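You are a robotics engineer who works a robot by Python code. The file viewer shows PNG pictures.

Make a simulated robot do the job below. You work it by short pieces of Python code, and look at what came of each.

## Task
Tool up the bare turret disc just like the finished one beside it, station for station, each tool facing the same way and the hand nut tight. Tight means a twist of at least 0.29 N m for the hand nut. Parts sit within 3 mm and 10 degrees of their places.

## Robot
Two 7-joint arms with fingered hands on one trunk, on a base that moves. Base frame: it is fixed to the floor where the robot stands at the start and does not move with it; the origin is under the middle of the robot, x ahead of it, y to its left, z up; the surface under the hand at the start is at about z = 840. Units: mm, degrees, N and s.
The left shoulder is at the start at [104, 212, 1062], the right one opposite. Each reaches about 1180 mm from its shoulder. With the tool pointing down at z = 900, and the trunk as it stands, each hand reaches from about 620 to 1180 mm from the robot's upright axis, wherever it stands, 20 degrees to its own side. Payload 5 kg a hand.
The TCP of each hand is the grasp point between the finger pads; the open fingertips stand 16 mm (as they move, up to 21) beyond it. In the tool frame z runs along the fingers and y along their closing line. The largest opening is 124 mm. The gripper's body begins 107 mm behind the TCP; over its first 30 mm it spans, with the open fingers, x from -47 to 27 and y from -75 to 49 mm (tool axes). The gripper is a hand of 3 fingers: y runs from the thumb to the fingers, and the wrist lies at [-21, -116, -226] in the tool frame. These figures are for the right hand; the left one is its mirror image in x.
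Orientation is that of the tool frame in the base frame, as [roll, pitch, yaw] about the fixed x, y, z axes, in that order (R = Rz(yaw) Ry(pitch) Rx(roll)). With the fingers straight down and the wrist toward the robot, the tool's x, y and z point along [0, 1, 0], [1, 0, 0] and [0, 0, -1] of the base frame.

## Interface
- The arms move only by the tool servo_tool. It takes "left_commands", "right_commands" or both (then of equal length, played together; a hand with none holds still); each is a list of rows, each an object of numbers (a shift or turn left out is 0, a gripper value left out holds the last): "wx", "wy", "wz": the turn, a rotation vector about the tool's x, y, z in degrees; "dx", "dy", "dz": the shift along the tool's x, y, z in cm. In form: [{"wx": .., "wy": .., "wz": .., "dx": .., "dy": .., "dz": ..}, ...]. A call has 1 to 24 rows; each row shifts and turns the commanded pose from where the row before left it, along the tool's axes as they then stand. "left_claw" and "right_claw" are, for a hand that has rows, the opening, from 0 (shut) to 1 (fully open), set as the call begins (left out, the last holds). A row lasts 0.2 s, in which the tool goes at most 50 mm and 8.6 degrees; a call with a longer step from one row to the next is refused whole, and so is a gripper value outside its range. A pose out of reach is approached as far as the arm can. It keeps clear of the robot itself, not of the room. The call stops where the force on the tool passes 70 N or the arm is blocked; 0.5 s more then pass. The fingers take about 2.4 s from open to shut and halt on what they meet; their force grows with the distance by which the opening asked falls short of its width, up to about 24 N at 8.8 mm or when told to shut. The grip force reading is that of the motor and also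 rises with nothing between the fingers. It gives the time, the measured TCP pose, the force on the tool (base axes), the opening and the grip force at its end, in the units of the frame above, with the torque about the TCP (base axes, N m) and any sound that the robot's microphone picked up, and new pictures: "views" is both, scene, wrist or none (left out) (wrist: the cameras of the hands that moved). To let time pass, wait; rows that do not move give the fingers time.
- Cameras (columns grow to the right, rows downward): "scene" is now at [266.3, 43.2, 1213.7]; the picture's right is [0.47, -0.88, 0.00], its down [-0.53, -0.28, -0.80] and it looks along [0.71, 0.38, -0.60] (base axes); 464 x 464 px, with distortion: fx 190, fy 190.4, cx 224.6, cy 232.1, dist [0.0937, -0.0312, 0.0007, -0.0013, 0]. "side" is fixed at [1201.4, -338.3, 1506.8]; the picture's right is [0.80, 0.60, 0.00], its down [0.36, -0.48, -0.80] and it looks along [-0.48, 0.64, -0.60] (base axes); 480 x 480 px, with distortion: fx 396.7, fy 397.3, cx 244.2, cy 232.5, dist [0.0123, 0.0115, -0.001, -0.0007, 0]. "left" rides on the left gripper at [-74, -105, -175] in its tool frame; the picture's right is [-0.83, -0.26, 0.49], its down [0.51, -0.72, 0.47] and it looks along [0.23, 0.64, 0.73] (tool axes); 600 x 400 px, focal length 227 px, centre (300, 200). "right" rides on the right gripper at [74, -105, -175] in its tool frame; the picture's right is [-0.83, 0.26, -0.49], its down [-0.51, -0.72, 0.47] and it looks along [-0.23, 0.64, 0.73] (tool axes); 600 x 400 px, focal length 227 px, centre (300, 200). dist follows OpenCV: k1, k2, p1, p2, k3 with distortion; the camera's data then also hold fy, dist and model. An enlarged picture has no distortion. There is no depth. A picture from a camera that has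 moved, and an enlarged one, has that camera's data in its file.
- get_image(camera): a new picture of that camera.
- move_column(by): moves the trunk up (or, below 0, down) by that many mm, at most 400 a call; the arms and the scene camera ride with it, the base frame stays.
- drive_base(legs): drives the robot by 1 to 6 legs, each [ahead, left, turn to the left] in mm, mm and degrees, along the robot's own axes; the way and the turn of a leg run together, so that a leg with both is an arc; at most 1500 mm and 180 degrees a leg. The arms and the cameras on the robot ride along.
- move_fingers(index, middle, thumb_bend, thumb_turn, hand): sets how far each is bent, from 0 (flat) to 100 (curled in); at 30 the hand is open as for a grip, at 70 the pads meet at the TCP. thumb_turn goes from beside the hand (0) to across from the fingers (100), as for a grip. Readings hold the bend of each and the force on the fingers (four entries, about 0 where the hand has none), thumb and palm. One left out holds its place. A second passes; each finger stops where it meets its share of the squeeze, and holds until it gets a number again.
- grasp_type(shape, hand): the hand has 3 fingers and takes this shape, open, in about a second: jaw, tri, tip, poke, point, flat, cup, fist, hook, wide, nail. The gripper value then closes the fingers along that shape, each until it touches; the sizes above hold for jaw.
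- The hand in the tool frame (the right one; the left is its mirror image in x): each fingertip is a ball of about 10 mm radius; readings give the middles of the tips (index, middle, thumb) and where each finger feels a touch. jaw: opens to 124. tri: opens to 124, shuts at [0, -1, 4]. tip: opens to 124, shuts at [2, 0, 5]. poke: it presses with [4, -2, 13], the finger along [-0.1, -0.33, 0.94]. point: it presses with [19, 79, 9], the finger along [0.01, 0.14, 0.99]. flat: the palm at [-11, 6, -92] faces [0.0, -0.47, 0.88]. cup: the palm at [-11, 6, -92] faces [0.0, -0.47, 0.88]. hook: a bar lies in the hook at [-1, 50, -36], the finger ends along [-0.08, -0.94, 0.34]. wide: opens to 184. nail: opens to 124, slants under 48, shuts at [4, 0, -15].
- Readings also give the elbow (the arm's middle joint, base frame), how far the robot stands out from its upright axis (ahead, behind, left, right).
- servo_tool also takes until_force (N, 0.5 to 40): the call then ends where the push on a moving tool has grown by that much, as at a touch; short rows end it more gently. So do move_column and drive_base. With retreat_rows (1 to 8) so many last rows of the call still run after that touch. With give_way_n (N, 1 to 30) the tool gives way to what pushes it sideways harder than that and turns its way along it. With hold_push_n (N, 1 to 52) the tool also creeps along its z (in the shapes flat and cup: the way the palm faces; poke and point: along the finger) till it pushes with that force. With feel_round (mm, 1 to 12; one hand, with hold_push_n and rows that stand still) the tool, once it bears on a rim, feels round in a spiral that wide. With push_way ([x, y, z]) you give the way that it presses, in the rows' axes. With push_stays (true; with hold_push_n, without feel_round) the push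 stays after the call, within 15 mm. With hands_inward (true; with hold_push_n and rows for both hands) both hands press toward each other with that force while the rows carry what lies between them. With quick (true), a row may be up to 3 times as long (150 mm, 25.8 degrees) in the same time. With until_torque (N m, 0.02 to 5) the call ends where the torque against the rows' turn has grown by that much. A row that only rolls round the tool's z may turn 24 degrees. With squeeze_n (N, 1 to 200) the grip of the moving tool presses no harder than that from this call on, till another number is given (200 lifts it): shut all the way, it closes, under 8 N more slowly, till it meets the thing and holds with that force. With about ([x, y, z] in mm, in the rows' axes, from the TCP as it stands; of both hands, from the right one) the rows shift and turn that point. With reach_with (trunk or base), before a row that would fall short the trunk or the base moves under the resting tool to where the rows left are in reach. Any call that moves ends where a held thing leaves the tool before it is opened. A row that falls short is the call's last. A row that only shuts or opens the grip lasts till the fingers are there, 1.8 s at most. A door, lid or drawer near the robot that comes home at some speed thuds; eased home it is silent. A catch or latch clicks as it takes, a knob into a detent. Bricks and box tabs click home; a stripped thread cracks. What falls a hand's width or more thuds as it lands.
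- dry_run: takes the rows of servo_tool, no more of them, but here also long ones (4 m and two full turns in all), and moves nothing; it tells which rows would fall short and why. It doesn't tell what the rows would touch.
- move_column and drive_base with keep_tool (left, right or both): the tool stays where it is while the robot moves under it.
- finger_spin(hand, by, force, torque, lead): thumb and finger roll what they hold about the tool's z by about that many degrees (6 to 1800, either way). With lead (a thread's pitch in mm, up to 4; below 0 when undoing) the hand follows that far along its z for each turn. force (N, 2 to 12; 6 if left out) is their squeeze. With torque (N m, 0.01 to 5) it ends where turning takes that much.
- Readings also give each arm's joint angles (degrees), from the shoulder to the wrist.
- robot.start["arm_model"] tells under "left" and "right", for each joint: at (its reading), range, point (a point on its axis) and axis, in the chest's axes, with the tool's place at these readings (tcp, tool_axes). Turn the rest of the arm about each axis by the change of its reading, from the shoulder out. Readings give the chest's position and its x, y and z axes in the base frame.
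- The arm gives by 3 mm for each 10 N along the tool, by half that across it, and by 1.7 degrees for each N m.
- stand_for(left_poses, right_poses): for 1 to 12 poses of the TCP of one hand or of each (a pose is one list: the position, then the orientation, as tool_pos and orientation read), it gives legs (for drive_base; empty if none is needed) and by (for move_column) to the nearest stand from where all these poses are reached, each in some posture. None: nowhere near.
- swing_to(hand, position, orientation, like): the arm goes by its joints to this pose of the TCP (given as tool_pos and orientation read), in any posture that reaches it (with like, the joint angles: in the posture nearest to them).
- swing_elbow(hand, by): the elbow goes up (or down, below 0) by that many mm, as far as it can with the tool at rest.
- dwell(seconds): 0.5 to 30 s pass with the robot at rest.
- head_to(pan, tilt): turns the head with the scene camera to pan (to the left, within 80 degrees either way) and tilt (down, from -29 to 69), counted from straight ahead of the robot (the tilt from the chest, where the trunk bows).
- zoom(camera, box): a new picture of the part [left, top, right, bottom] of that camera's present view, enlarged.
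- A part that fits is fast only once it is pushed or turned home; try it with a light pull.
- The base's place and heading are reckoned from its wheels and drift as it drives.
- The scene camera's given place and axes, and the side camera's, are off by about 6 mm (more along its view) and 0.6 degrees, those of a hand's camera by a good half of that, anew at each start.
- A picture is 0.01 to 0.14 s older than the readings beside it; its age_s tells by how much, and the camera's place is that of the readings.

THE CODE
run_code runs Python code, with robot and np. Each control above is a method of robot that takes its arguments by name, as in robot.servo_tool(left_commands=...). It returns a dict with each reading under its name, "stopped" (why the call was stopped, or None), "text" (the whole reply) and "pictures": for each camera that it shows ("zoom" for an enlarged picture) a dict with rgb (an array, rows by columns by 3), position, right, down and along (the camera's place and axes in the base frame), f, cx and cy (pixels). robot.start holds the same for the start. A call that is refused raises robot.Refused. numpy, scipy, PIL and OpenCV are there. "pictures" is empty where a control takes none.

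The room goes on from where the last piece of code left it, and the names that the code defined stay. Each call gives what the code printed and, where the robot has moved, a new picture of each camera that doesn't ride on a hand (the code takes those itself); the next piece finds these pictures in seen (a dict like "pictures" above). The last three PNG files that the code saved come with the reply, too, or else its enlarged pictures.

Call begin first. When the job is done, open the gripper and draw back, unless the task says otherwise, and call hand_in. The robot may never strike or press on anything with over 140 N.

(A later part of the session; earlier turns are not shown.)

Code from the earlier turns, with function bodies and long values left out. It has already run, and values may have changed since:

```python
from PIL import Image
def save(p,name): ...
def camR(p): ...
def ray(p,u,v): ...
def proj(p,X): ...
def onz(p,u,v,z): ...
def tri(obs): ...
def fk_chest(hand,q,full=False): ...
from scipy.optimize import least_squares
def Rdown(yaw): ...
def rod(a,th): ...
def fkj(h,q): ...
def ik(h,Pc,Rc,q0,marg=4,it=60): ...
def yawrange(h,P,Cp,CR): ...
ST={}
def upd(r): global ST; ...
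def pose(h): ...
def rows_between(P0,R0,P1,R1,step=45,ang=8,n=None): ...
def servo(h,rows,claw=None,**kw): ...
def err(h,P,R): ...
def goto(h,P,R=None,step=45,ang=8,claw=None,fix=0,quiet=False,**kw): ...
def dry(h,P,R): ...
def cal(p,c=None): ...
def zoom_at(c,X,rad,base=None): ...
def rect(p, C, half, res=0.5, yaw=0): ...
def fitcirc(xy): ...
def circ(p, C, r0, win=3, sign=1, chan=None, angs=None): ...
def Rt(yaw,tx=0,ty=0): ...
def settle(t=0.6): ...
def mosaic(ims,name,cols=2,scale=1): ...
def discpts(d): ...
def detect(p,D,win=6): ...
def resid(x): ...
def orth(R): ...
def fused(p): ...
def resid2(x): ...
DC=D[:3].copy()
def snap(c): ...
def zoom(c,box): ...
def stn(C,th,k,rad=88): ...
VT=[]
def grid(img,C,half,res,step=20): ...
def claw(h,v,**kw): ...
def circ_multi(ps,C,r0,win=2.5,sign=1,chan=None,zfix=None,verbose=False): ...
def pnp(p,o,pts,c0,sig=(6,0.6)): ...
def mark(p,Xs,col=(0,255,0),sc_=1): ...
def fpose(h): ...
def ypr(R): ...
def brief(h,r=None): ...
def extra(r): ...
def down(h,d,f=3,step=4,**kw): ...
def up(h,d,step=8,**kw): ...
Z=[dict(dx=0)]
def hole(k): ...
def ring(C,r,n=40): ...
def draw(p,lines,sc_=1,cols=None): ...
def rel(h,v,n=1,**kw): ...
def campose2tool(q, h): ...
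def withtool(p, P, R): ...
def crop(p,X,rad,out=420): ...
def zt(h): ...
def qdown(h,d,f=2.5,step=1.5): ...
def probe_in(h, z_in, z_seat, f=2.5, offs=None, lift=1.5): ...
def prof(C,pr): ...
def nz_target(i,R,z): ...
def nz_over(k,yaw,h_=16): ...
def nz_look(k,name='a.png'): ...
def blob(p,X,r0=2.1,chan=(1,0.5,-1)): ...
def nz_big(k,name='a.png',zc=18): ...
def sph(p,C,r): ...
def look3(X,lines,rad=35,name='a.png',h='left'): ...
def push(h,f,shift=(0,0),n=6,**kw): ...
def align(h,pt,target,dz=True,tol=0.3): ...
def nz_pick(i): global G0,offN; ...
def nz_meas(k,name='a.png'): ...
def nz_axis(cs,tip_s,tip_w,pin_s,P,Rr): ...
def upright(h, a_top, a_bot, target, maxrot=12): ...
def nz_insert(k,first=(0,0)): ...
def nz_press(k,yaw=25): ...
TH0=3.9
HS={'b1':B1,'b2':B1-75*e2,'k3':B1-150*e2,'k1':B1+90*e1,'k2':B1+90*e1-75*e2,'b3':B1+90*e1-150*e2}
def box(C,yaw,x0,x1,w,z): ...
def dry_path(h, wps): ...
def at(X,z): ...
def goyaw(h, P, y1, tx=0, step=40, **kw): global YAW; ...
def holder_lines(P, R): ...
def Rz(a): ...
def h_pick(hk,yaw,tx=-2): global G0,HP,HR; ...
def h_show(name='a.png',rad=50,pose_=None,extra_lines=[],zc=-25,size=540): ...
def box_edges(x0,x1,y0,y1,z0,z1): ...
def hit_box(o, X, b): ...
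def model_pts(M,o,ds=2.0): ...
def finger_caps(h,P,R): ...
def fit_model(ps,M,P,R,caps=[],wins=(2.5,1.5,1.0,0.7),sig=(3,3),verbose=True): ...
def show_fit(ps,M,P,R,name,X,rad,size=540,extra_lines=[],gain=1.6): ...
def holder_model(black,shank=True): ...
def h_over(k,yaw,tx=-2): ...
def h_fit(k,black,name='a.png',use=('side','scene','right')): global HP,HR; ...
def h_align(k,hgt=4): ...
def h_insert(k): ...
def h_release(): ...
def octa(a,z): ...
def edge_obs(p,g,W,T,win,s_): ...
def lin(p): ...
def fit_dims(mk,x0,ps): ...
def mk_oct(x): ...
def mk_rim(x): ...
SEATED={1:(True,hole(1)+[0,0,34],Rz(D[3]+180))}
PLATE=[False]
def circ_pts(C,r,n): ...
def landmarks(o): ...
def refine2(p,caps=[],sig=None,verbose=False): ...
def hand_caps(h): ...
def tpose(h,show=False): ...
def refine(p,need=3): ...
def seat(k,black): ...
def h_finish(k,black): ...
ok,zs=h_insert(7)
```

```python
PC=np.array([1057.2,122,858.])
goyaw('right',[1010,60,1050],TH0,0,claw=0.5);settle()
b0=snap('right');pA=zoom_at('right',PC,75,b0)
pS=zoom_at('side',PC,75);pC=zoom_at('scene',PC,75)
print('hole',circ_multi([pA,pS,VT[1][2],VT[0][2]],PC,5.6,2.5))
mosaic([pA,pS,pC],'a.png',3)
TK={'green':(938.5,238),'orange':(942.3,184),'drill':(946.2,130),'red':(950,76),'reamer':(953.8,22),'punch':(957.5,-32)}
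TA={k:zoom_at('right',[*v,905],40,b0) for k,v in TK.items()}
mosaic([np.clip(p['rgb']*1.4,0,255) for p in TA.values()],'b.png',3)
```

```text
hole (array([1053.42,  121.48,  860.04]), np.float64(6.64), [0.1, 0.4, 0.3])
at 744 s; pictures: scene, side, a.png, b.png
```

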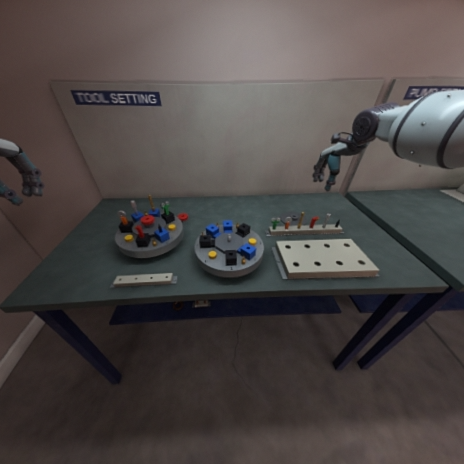

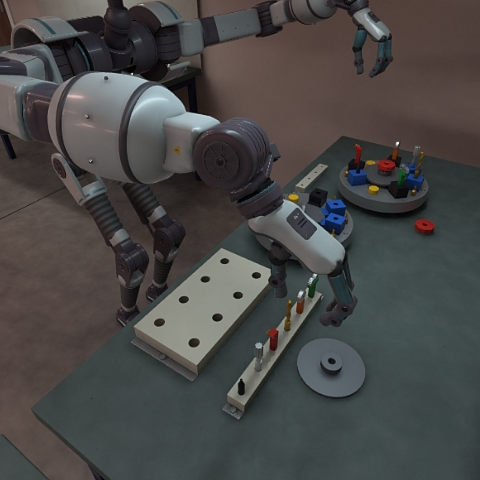

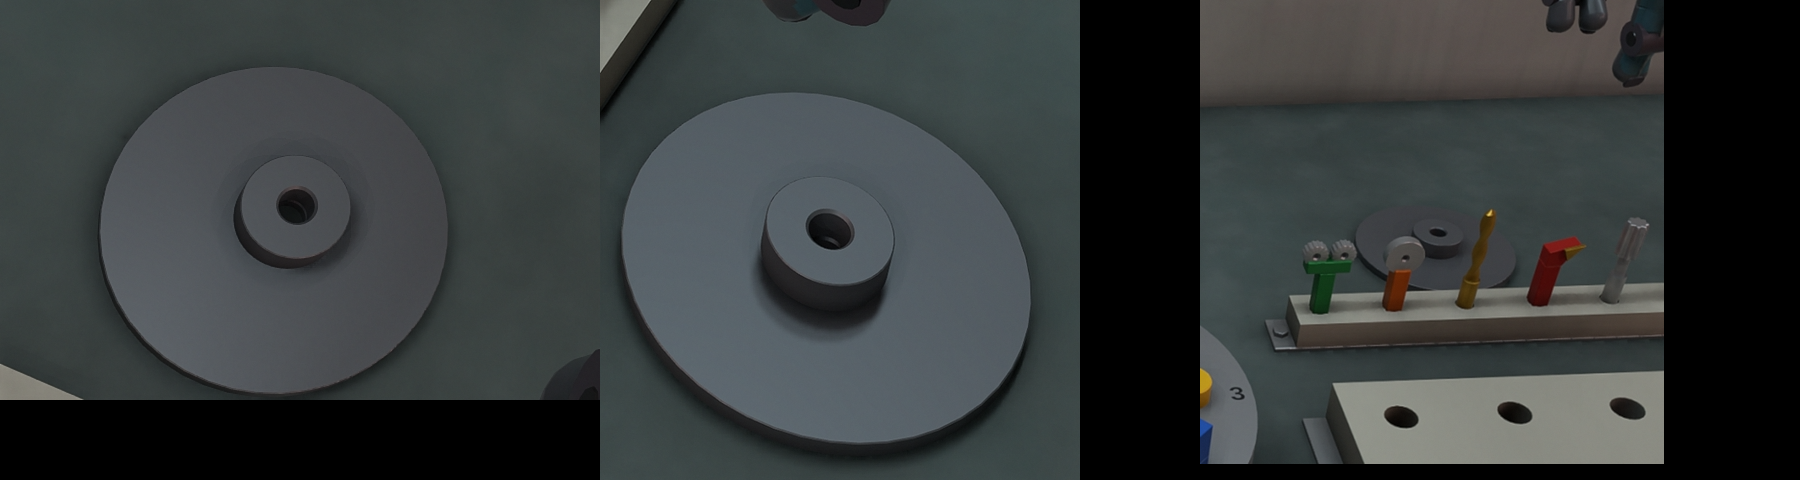

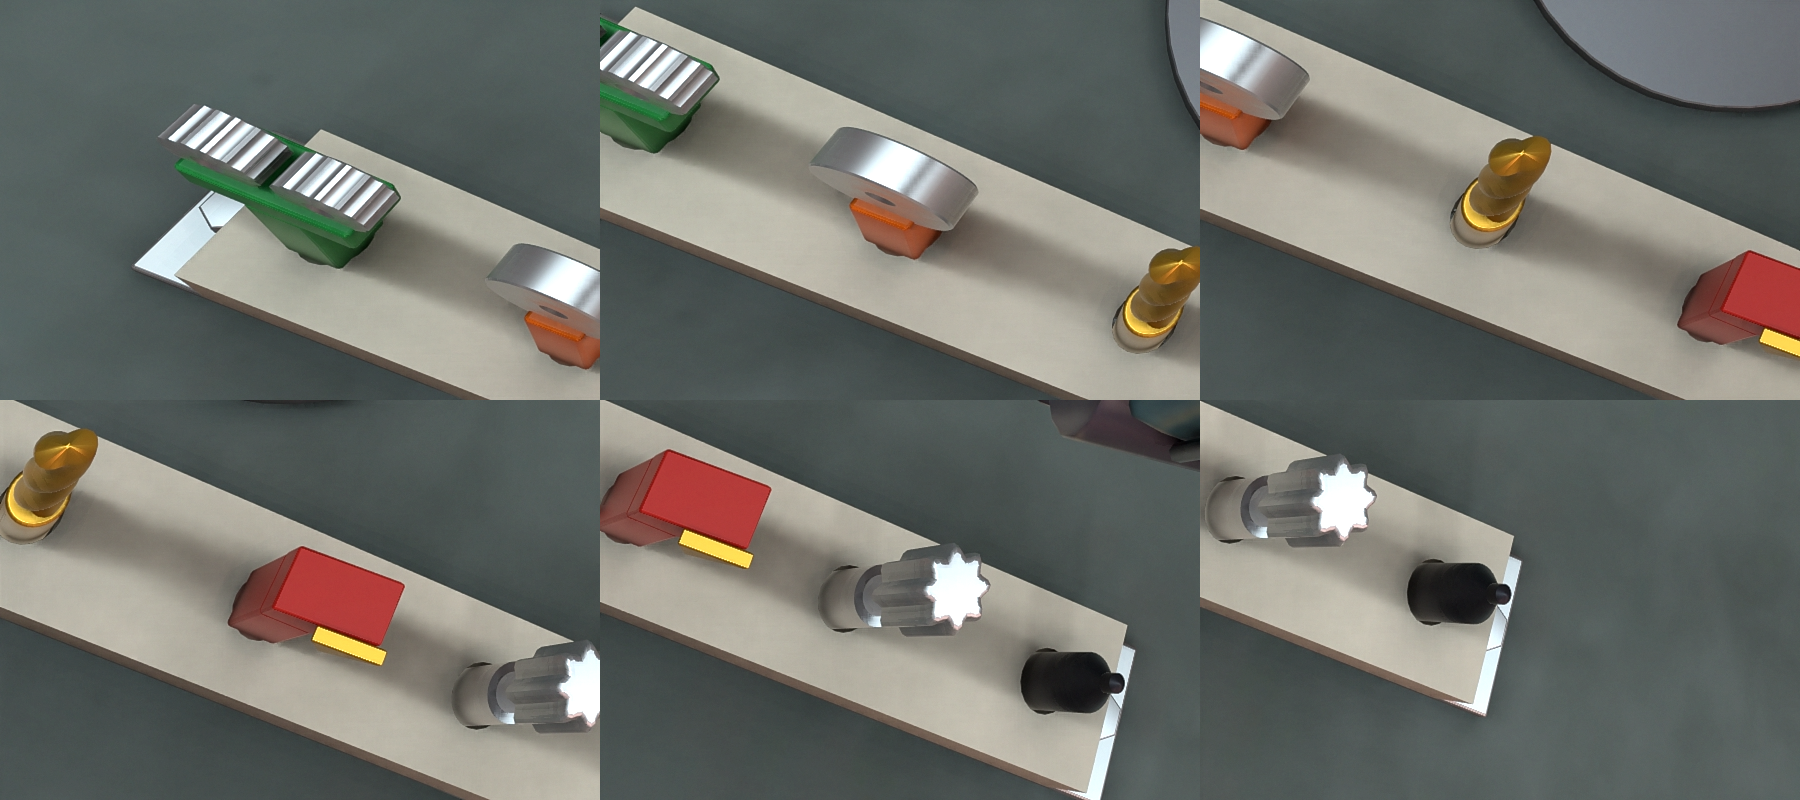

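```python
def fit_ring(ps,C,r,wins=(4,2,1)):
    x=np.r_[C,r];an=np.linspace(0,2*np.pi,72,endpoint=False)
    mk=lambda y:(y[:3]+np.c_[y[3]*np.cos(an),y[3]*np.sin(an),0*an],np.c_[-np.sin(an),np.cos(an),0*an])
    ps=[cal(p) for p in ps]
    for win in wins:
        ob=[]
        for p in ps:
            W,T=mk(x);s_=p['f']/((x[:3]-p['position'])@p['along']);ob.append((p,s_)+edge_obs(p,lin(p),W,T,win,s_))
        so=least_squares(lambda y:np.concatenate([((proj(p,mk(y)[0][i])-m)*nn).sum(1)/s_*w for p,s_,i,m,nn,w in ob if len(i)]),x,loss='cauchy',f_scale=0.3);x=so.x
    return x,round(float(np.median(np.abs(so.fun))),2)
boss=fit_ring([pA,pS],[1053.4,121.5,860],19.5);rim=fit_ring([pA,pS],[1053.4,121.5,846],63);print(boss,rim)
PC=boss[0][:3].copy()
mosaic([draw(p,[ring(PC,boss[0][3]),ring(rim[0][:3],rim[0][3]),ring(at(PC,840),rim[0][3]),ring(at(PC,rim[0][2]),boss[0][3])],1.3) for p in (pA,pS)],'a.png')
```

```text
(array([1053.48,  121.82,  860.57,   19.66]), 0.1) (array([1053.49,  121.84,  846.67,   63.66]), 0.12)
at 744 s; pictures: a.png
```

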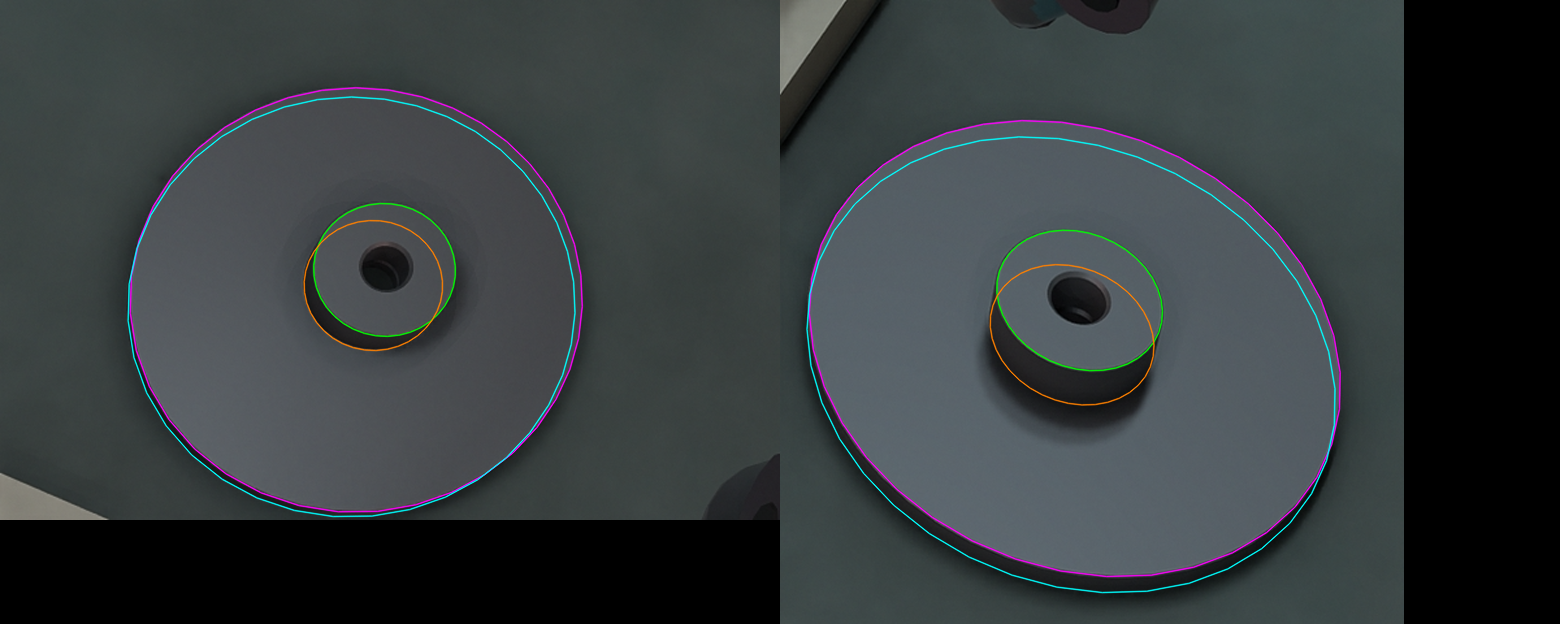

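```python
R=Rt(20,-2);pt=np.array([0,1.2,0])
print(dry_path('right',[(at(PC,1000),20),(at(PC,862),20)]))
goyaw('right',at(PC,1000)-R@pt,20,-2,claw=0.45)
goto('right',at(PC,890)-R@pt,R,step=15,quiet=True);settle()
P,Rr=fpose('right');servo('right',rows_between(P,Rr,at(PC,875)-R@pt,R,5,2));settle()
r=down('right',17,3,1.5)
rel('right',[0,0,0.7])
r=servo('right',Z*8,claw=0.0,squeeze_n=22);extra(r);brief('right')
G0=fpose('right');PP=G0[1].T@(PC-G0[0]);PRr=G0[1].T;print(PP)
up('right',8,2);settle();brief('right')
mosaic([zoom_at('right',PC,70),zoom_at('side',PC+[0,0,10],75)],'a.png')
```

```text
every row is in reach
right [1052.1, 120.2, 856.8] [-2.   0.1 20. ] F [-0.9, 0.3, 0.2] M [0.0, 0.05, 0.01] open 56.4 gf 0.1 ff [0.0, 0.0, 0.0, 0.0, 0.3, 0.0] tips [[12.5, 38.3, 4.9], [-12.2, 37.2, 3.7], [0.5, -38.2, 2.3]]
right [1052.6, 120.5, 857.1] [-2.   0.1 20. ] F [-0.2, -0.6, 0.6] M [0.02, 0.0, 0.02] open 0.0 gf 22.3 ff [0.1, 0.0, 0.0, 0.0, 0.1, 0.1] tips [[12.6, 3.4, 3.9], [-11.9, 2.6, 3.4], [1.0, -5.9, 2.4]]
[ 1.35  1.72 -2.78]
right [1053.2, 119.9, 865.7] [-2.   0.1 20. ] F [-0.1, -0.3, 0.8] M [-0.01, -0.01, 0.01] open 0.0 gf 22.3 ff [0.0, 0.1, 0.1, 0.1, 0.1, 0.0] tips [[12.6, 3.4, 3.9], [-11.9, 2.6, 3.4], [1.0, -5.9, 2.4]]
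at 759 s; pictures: scene, side, a.png
```

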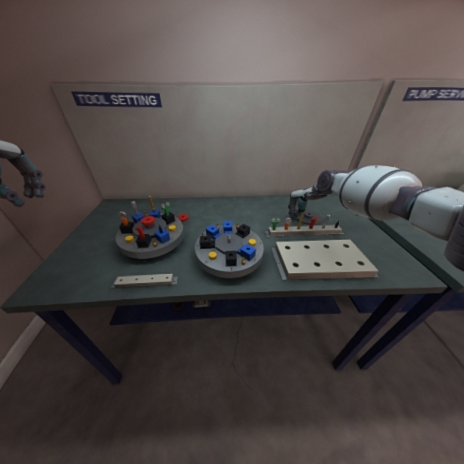

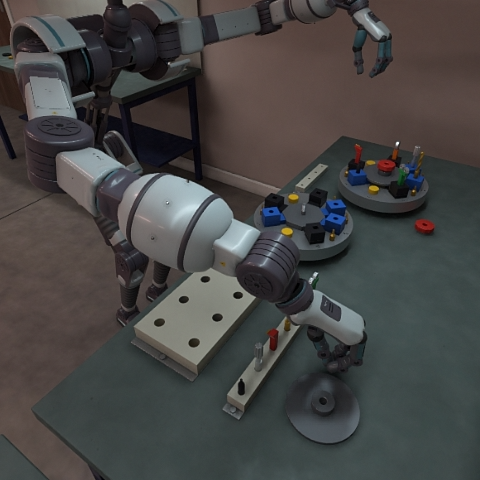

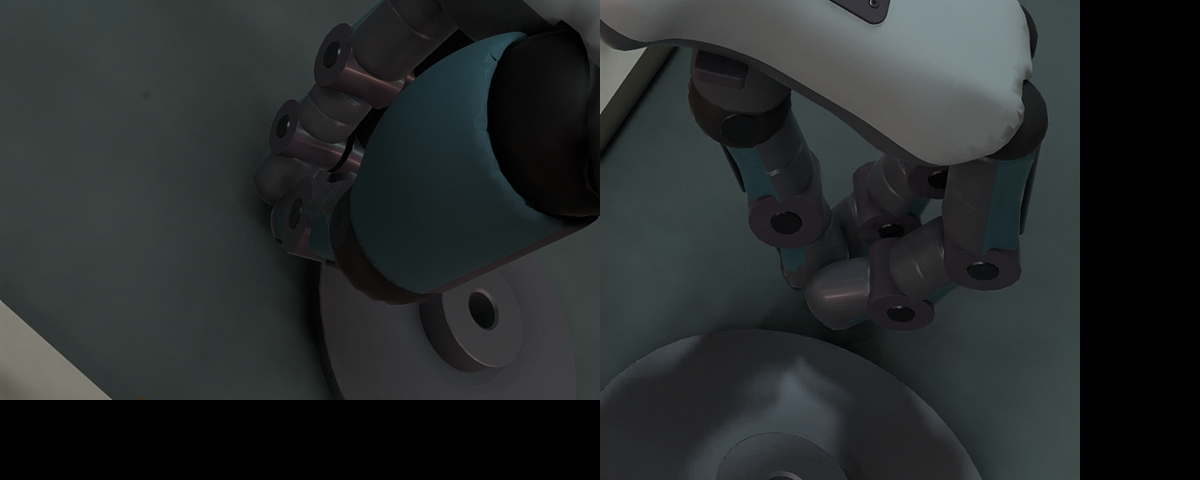

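```python
import os,glob
fs=sorted([f for f in glob.glob('*.png') if f[0].isdigit()],key=lambda f:int(f.split('_')[0]))
print(fs[-14:])
print(ST['text'])
sel=[f for f in fs[-14:] if 'right' in f]
mosaic([np.array(Image.open(f).convert('RGB')) for f in sel],'a.png',2)
```

```text
[]
time_s: 758.8
left_tool_pos: [699.9, 959.7, 1147.2]
left_orientation: [179.9, -0.1, 90.1]
left_wrist_force: [0.5, 0.3, -0.5]
left_mean force: [-0.05, 0.25, 0.07]
left_moment: [0.02, -0.04, -0.02]
left_opening: 23.3
left_gripper_force: 0.0
left_shape: tri
left_bend: [62.0, 62.0, 63.0, 100.0]
left_finger forces: [0.0, 0.1, 0.0, 0.0, 0.0, 0.0]
left_fingertips: [[-11.9, 21.8, 5.0], [12.0, 22.2, 5.2], [0.2, -22.8, 4.1]]
left_joint angles: [125.0, 81.8, -76.4, 105.7, 81.2, -74.2, 24.1]
left_elbow: [189.9, 1126.2, 1228.7]
right_tool_pos: [1053.2, 119.9, 865.7]
right_orientation: [178.0, 0.1, 110.0]
right_wrist_force: [-0.1, -0.3, 0.8]
right_mean force: [-0.04, -0.16, 0.01]
right_moment: [-0.01, -0.01, 0.01]
right_opening: 0.0
right_gripper_force: 22.3
right_shape: tri
right_bend: [71.0, 72.0, 72.0, 100.0]
right_finger forces: [0.0, 0.1, 0.1, 0.1, 0.1, 0.0]
right_fingertips: [[12.6, 3.4, 3.9], [-11.9, 2.6, 3.4], [1.0, -5.9, 2.4]]
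right_joint angles: [114.7, 33.7, -100.0, 46.3, 102.9, -39.7, -11.0]
right_elbow: [510.6, -0.8, 1170.9]
trunk travel left (down, up): [-407.0, 157.0]
robot x, y, heading: [16.9, 438.1, 0.6]
stands out: [1094.0, 269.0, 758.0, 527.0]
chest position: [76.8, 440.0, 1221.5]
chest axes: [[0.8725, 0.008, -0.4885], [-0.0092, 1.0, 0.0], [0.4885, 0.0045, 0.8725]]
head pan, tilt: [0.0, 37.9]
Traceback (most recent call last):
  File "code95", line 7, in <module>
    mosaic([np.array(Image.open(f).convert('RGB')) for f in sel],'a.png',2)
    ~~~~~~^^^^^^^^^^^^^^^^^^^^^^^^^^^^^^^^^^^^^^^^^^^^^^^^^^^^^^^^^^^^^^^^^
  File "code13", line 18, in mosaic
    H=max(i.shape[0] for i in ims);W=max(i.shape[1] for i in ims);rows=(len(ims)+cols-1)//cols
ValueError: max() iterable argument is empty
at 759 s; pictures: none, as the robot has not moved
```

```python
print(os.listdir('.'))
pS2=zoom('side',[270,350,380,460])
save(pS2,'a.png')
up('right',30,10);servo('right',Z*2,claw=0.5);up('right',100,15);settle();brief('right')
b0=snap('right');save(b0,'b.png')
save(zoom_at('side',[990,100,880],170),'c.png')
```

```text
['now.json', '.link', '.new', 'a.png', '.mark', 'c.png', '.shown', 'printed.txt', 'pics', 'b.png']
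right [1052.3, 121.0, 996.3] [-2.1  0.1 20. ] F [-0.2, -0.6, 0.0] M [-0.01, 0.01, 0.01] open 61.2 gf 0.1 ff [0.1, 0.0, 0.0, 0.1, 0.0, 0.0] tips [[13.8, 40.7, 4.2], [-12.0, 39.9, 4.8], [0.3, -41.6, 2.9]]
at 764 s; pictures: scene, side, a.png, b.png, c.png
```

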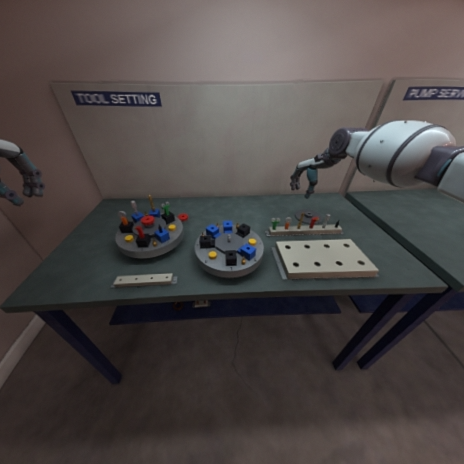

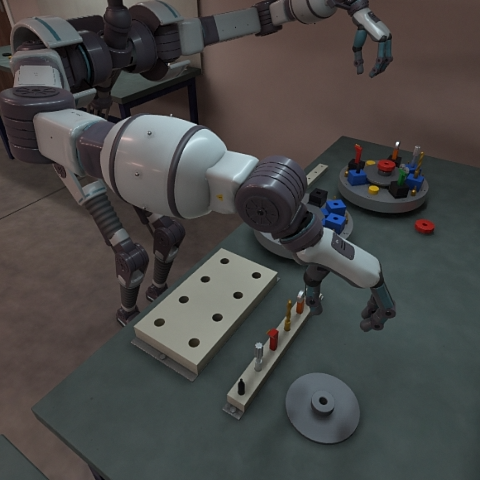

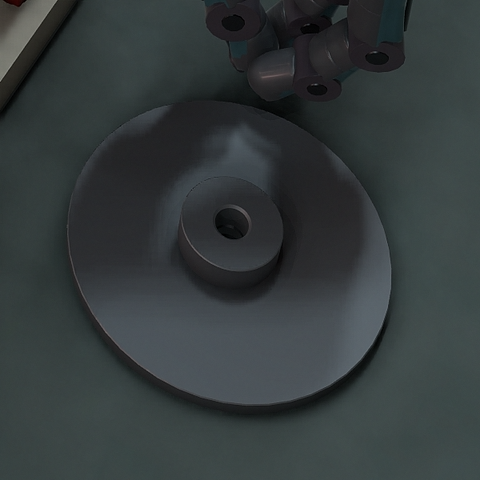

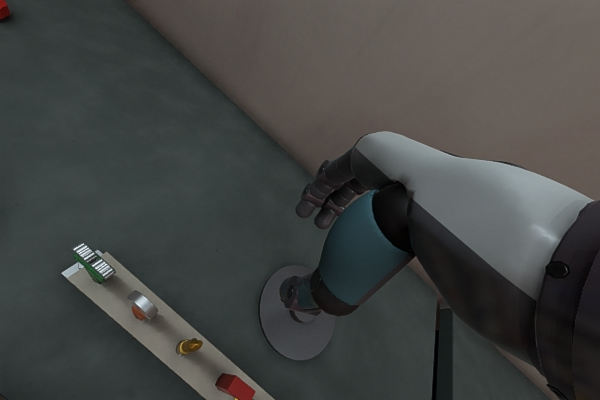

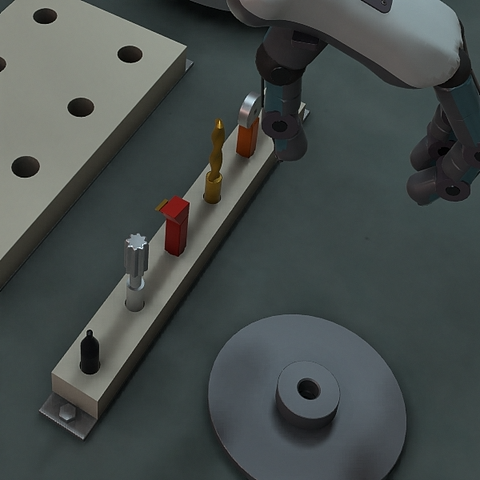

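```python
fs=sorted(glob.glob('pics/*.png'),key=lambda f:int(os.path.basename(f).split('_')[0]))
print(fs[-24:])
sel=[f for f in fs[-24:] if 'right' in f][-6:];print(sel)
mosaic([np.array(Image.open(f).convert('RGB')) for f in sel],'a.png',3)
```

```text
['pics/1438_scene.png', 'pics/1439_zoom.png', 'pics/1440_zoom.png', 'pics/1441_zoom.png', 'pics/1442_zoom.png', 'pics/1443_zoom.png', 'pics/1444_zoom.png', 'pics/1445_zoom.png', 'pics/1446_scene.png', 'pics/1446_side.png', 'pics/1451_right.png', 'pics/1457_right.png', 'pics/1460_right.png', 'pics/1461_zoom.png', 'pics/1462_side.png', 'pics/1463_zoom.png', 'pics/1464_side.png', 'pics/1464_scene.png', 'pics/1465_zoom.png', 'pics/1470_right.png', 'pics/1471_side.png', 'pics/1472_zoom.png', 'pics/1473_side.png', 'pics/1473_scene.png']
['pics/1451_right.png', 'pics/1457_right.png', 'pics/1460_right.png', 'pics/1470_right.png']
at 764 s; pictures: a.png
```

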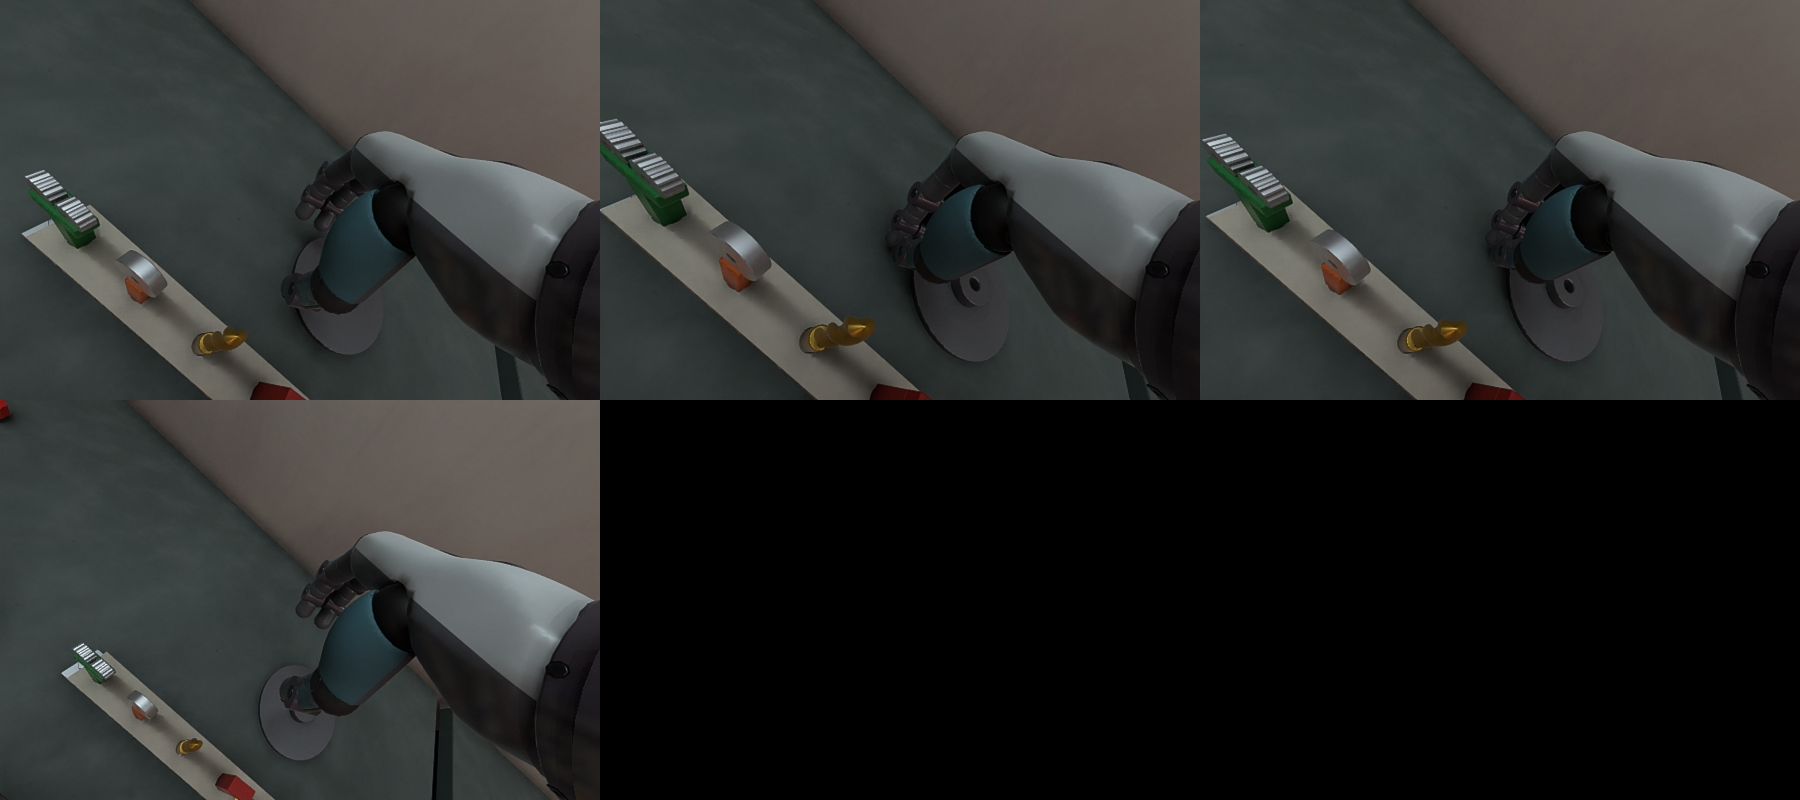

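```python
X0=onz(cal(pS2),232,221,860.5);print(X0)
goyaw('right',at(X0,1000)+[0,-40,0],20,-2,claw=0.5);settle()
def plate_meas(X0):
    pA=zoom_at('right',X0,75);pS=zoom_at('side',X0,75)
    boss=fit_ring([pA,pS],X0,19.7,(3,1.5,1));rim=fit_ring([pA,pS],X0-[0,0,14],63.7,(3,1.5,1));print(boss,rim)
    return boss,rim,pA,pS
boss,rim,pA,pS=plate_meas(X0);PC=at(rim[0],860.5)
R=Rt(20,-2)
goto('right',at(PC,940)-R@pt,R,step=15,quiet=True);settle()
goto('right',at(PC,890)-R@pt,R,step=10,quiet=True);settle()
pA=zoom_at('right',PC,75);pS=zoom_at('side',PC,75)
mosaic([draw(p,[ring(PC,19.7),ring(PC-[0,0,14],63.7)],1.2) for p in (pA,pS)],'a.png')
```

```text
[1078.61   42.11  860.5 ]
(array([1079.01,   41.52,  860.93,   19.65]), 0.19) (array([1078.95,   41.46,  847.22,   63.58]), 0.18)
at 770 s; pictures: scene, side, a.png
```

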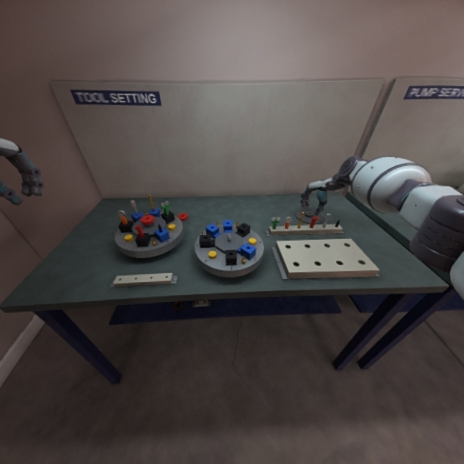

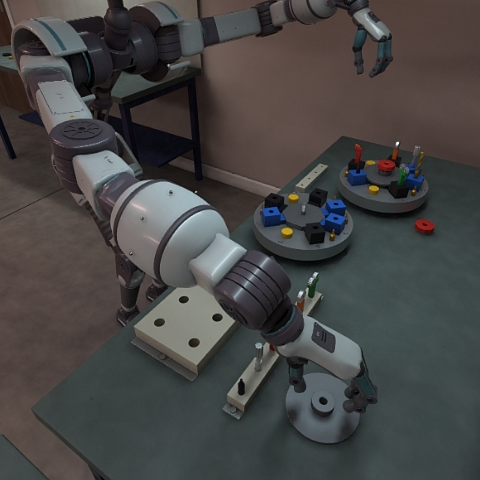

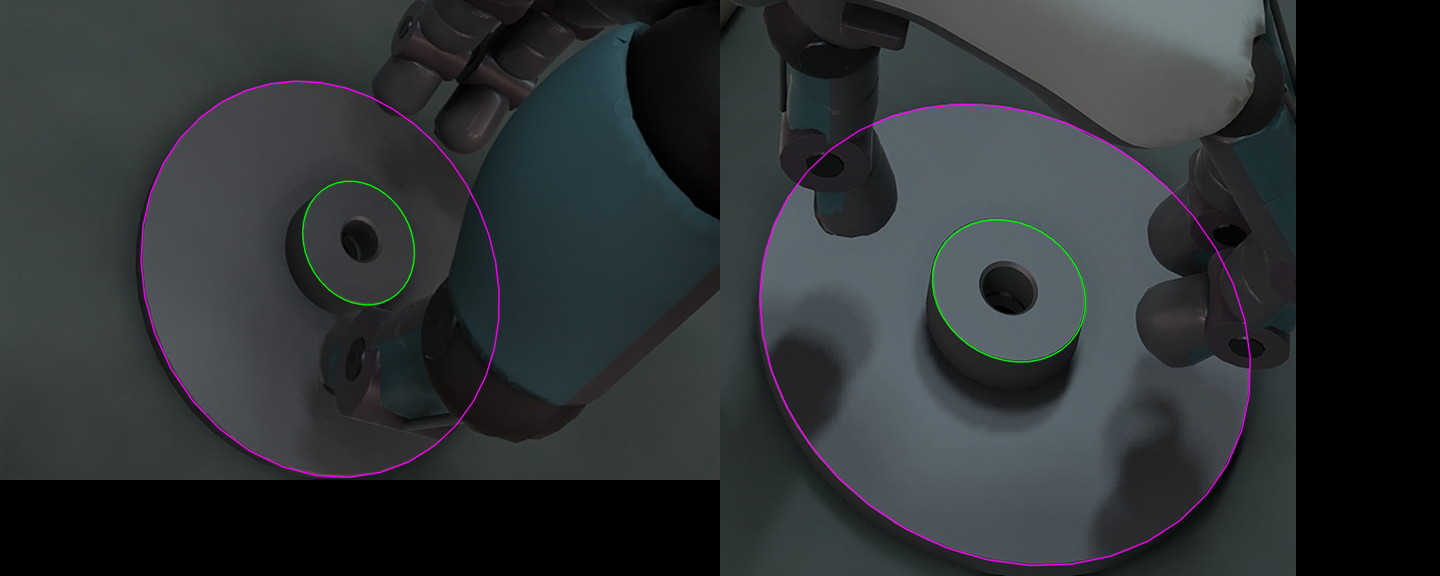

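```python
P,Rr=fpose('right');servo('right',rows_between(P,Rr,at(PC,875)-R@pt,R,5,2));settle()
r=down('right',17,3,1.5)
if r['stopped']:
    rel('right',[0,0,0.7])
    r=servo('right',Z*8,claw=0.0,squeeze_n=22);extra(r);brief('right')
    G0=fpose('right');PP=G0[1].T@(PC-G0[0]);PRr=G0[1].T;print(PP)
    up('right',10,2);settle();brief('right')
mosaic([zoom_at('right',PC,70),zoom_at('side',PC+[0,0,10],75)],'a.png')
```

```text
STOPPED: stopped in row 11 (right hand): the force on the tool changed by as much as was asked; the commanded pose now lies on the row's line, as far along as the tool got
  > stopped in row 11 (right hand): the force on the tool changed by as much as was asked; the commanded pose now lies on the row's line, as far along as the tool got
right [1077.4, 42.2, 865.2] [-2.  -0.3 20.1] F [0.0, 0.0, 1.1] M [0.03, 0.01, 0.03] open 61.0 gf 0.0 ff [0.0, 0.0, 0.0, 0.0, 0.2, 0.0] tips [[13.8, 40.7, 4.2], [-12.0, 39.9, 4.8], [0.3, -41.6, 2.9]]
  > right_touch: [[9.0, 15.5, 3.8], [-9.4, 17.4, 4.1], [-0.9, -19.8, 4.5]]
right [1077.7, 42.2, 865.2] [-2.  -0.3 20.1] F [-0.6, 0.4, 0.3] M [0.01, 0.02, -0.04] open 30.6 gf 21.8 ff [10.6, 7.8, 0.0, 0.0, 19.5, 0.0] tips [[12.5, 20.8, 4.0], [-12.9, 23.3, 4.3], [0.6, -28.7, 2.7]]
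[-1.39  0.43  4.35]
right [1078.0, 42.3, 873.7] [-2.  -0.3 20.1] F [0.4, 0.4, -3.3] M [0.01, 0.02, -0.01] open 30.0 gf 22.0 ff [10.7, 8.1, 0.0, 0.0, 18.8, 0.0] tips [[12.5, 20.8, 4.0], [-12.9, 23.3, 4.3], [0.6, -28.7, 2.7]]
at 780 s; pictures: scene, side, a.png
```

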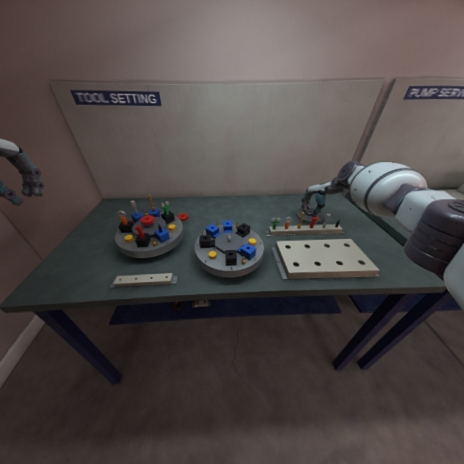

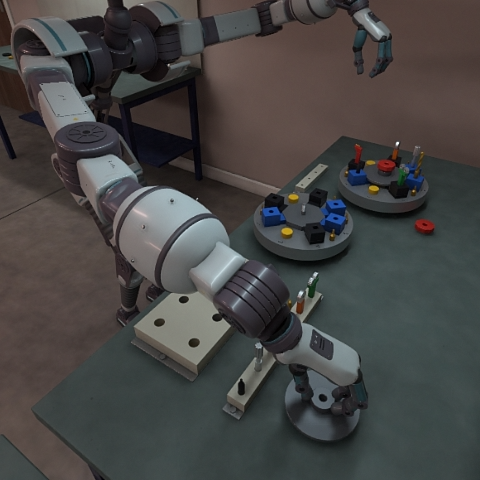

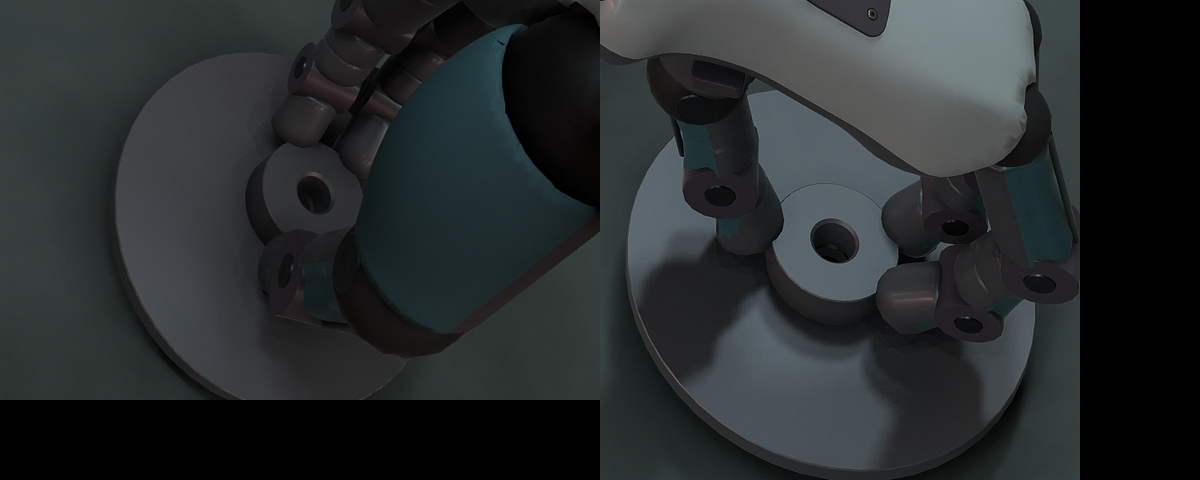

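```python
r=down('right',12,3,1.5)
servo('right',Z*2,claw=0.36);brief('right')
P,Rr=pose('right');servo('right',rows_between(P,Rr,P,Rt(20,-0.5),5,2));
r=servo('right',Z*6,hold_push_n=4);extra(r);brief('right');print(fpose('right')[0])
r=servo('right',Z*8,claw=0.0,squeeze_n=22,hold_push_n=3);extra(r);brief('right')
G0=fpose('right');PP=G0[1].T@(PC-G0[0]);PRr=G0[1].T;print(PP)
up('right',12,2);settle();brief('right');extra(ST)
mosaic([zoom_at('right',PC,50),zoom_at('side',PC+[0,0,10],50)],'a.png')
```

```text
STOPPED: stopped in row 8 (right hand): the force on the tool changed by as much as was asked; the commanded pose now lies on the row's line, as far along as the tool got
  > right_touch: [[8.7, 14.4, 5.1], [-8.5, 17.2, 5.4], [-1.6, -19.6, 3.6]]
  > stopped in row 8 (right hand): the force on the tool changed by as much as was asked; the commanded pose now lies on the row's line, as far along as the tool got
right [1077.7, 43.1, 865.5] [-2.2 -0.2 20. ] F [1.0, -0.3, -1.4] M [0.05, -0.08, -0.01] open 28.0 gf 22.1 ff [12.7, 9.1, 0.0, 0.0, 19.4, 0.0] tips [[11.9, 20.5, 4.7], [-12.9, 23.3, 4.3], [-1.5, -28.0, 2.7]]
right [1076.3, 40.7, 865.7] [-2.1 -0.2 20.1] F [0.4, -0.4, -0.8] M [0.03, 0.0, 0.02] open 45.6 gf 0.1 ff [0.0, 0.1, 0.0, 0.0, 0.0, 0.0] tips [[12.0, 32.3, 5.3], [-13.7, 32.0, 5.3], [0.6, -34.4, 3.6]]
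  > right_touch: [-, -, [5.1, -37.3, 17.3]]
right [1075.9, 42.8, 863.5] [-0.1 -0.1 19.9] F [1.0, -0.8, 4.2] M [-0.07, 0.21, 0.04] open 42.7 gf 0.0 ff [0.0, 0.0, 0.1, 0.0, 4.8, 0.1] tips [[12.0, 32.3, 5.3], [-13.7, 32.0, 5.3], [0.2, -32.8, 3.5]]
[1076.45   42.41  863.62]
  > right_touch: [[9.1, 15.6, 5.2], [-8.7, 18.7, 4.6], [0.6, -21.2, 5.9]]
right [1075.9, 42.7, 863.2] [-0.2 -0.1 19.8] F [-0.6, -0.1, 3.7] M [0.02, 0.11, -0.04] open 27.7 gf 22.0 ff [10.7, 10.2, 0.0, 0.0, 25.9, 0.0] tips [[13.5, 22.0, 4.9], [-11.7, 25.4, 5.1], [0.0, -26.1, 4.7]]
[-1.66  2.06  2.82]
right [1077.1, 41.5, 874.5] [-0.4 -0.2 19.9] F [0.1, 0.2, -2.1] M [0.0, 0.02, 0.04] open 27.3 gf 22.2 ff [10.5, 9.4, 0.0, 0.0, 21.2, 0.1] tips [[13.5, 22.0, 4.9], [-13.1, 25.1, 5.4], [0.0, -26.1, 4.7]]
  > right_touch: [[9.1, 16.2, 5.0], [-8.6, 18.5, 5.4], [0.4, -19.1, 3.6]]
at 791 s; pictures: scene, side, a.png
```

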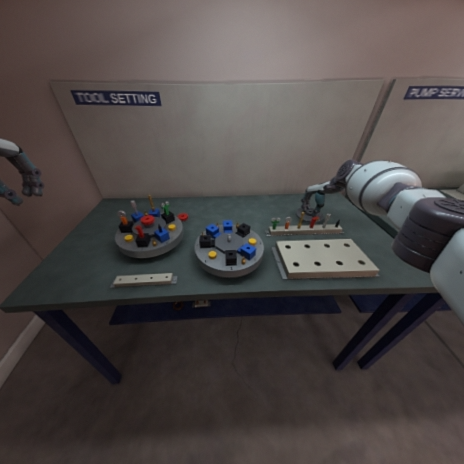

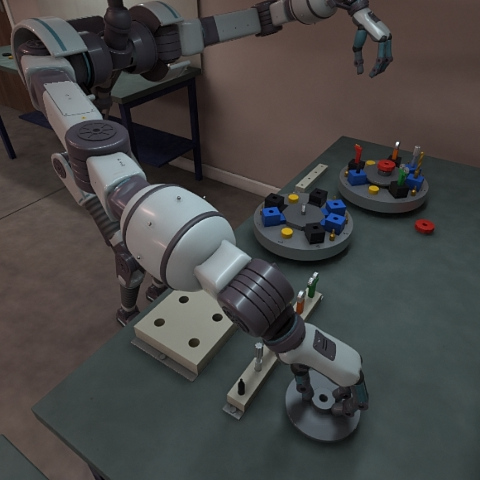

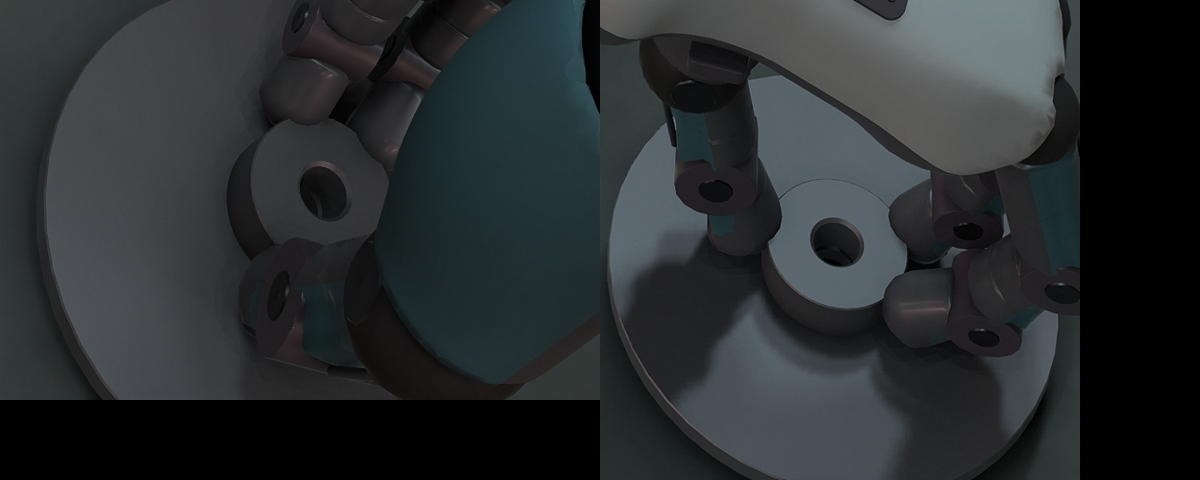

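```python
goto('right',at(pose('right')[0],1030),None,step=12,quiet=True);brief('right')
STUD=np.array([795.85,441.55,945.8])
R=Rt(20,0);tg=STUD+[0,0,20+10]-R@PP
goyaw('right',at(tg,1030),20,0,step=22);brief('right')
goto('right',tg,R,step=10,quiet=True);settle();brief('right')
PM=dict(rings=[(63.7,-14,'all'),(63.9,-20,'near'),(19.7,0,'all'),(6.7,0,'all'),(20,-14,'near')],cyls=[(20,-14,0)])
def p_fit(name='a.png'):
    global PP,PRr
    P,Rr,n=tpose('right',True);X=P+Rr@PP
    ps_=[zoom_at('side',X-[0,0,15],80),refine2(zoom_at('scene',DC+[0,0,20],140),hand_caps('right'))[0],withtool(zoom_at('right',X-[0,0,15],75),P,Rr)]
    Pf,Rf,ob=fit_model(ps_,PM,X,Rr@PRr,finger_caps('right',P,Rr),wins=(3,2,1.2,0.8))
    PP=Rr.T@(Pf-P);PRr=Rr.T@Rf;print('bottom',Pf+Rf@[0,0,-20],'stud',STUD,'tilt',np.degrees(Rf[:2,2]))
    show_fit(ps_,PM,Pf,Rf,name,Pf-[0,0,18],80,extra_lines=[ring(STUD,5)])
_hc=hand_caps
def hand_caps(h): 
    P,R=pose(h);return _hc(h)+([(P+R@np.array([0,0,18.]),66)] if h=='right' and CARRY[0] else [])
CARRY=[True];PLATE[0]=True
p_fit()
```

```text
right [1076.6, 41.8, 1030.4] [-0.5 -0.2 19.9] F [-0.7, 0.3, -1.6] M [0.01, 0.0, 0.0] open 27.3 gf 21.8 ff [10.6, 10.6, 0.1, 0.0, 21.3, 0.0] tips [[13.5, 22.0, 4.9], [-13.1, 25.1, 5.4], [0.0, -26.1, 4.7]]
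right [793.6, 442.8, 1028.3] [ 0.   0.6 20.1] F [0.0, 0.3, -2.6] M [-0.01, -0.06, 0.0] open 27.6 gf 21.6 ff [13.1, 12.0, 0.0, 0.1, 22.1, 0.0] tips [[12.5, 22.0, 5.0], [-13.0, 23.8, 5.4], [0.0, -26.1, 4.7]]
right [794.2, 443.2, 978.3] [-0.1  0.  19.6] F [-0.6, -0.9, -3.4] M [-0.01, -0.02, 0.0] open 27.6 gf 22.1 ff [13.0, 12.0, 0.1, 0.0, 22.1, 0.0] tips [[12.5, 22.0, 5.0], [-13.0, 23.8, 5.4], [0.0, -26.1, 4.7]]
refine2 right [ 0.85 -0.08 -0.84 -0.    0.15 -0.05] 310 237
tpose 237 [793.63 443.39 979.01] [ 0.01 -0.17 19.67] reading [794.2, 443.2, 978.3]
fit shift [-0.71 -1.17 -0.76] turn [ 0.38 -0.17 -0.02] n [452, 402, 362] median res 0.09
bottom [795.37 441.48 955.43] stud [795.85 441.55 945.8 ] tilt [ 0.11 -0.36]
at 801 s; pictures: scene, side, a.png
```

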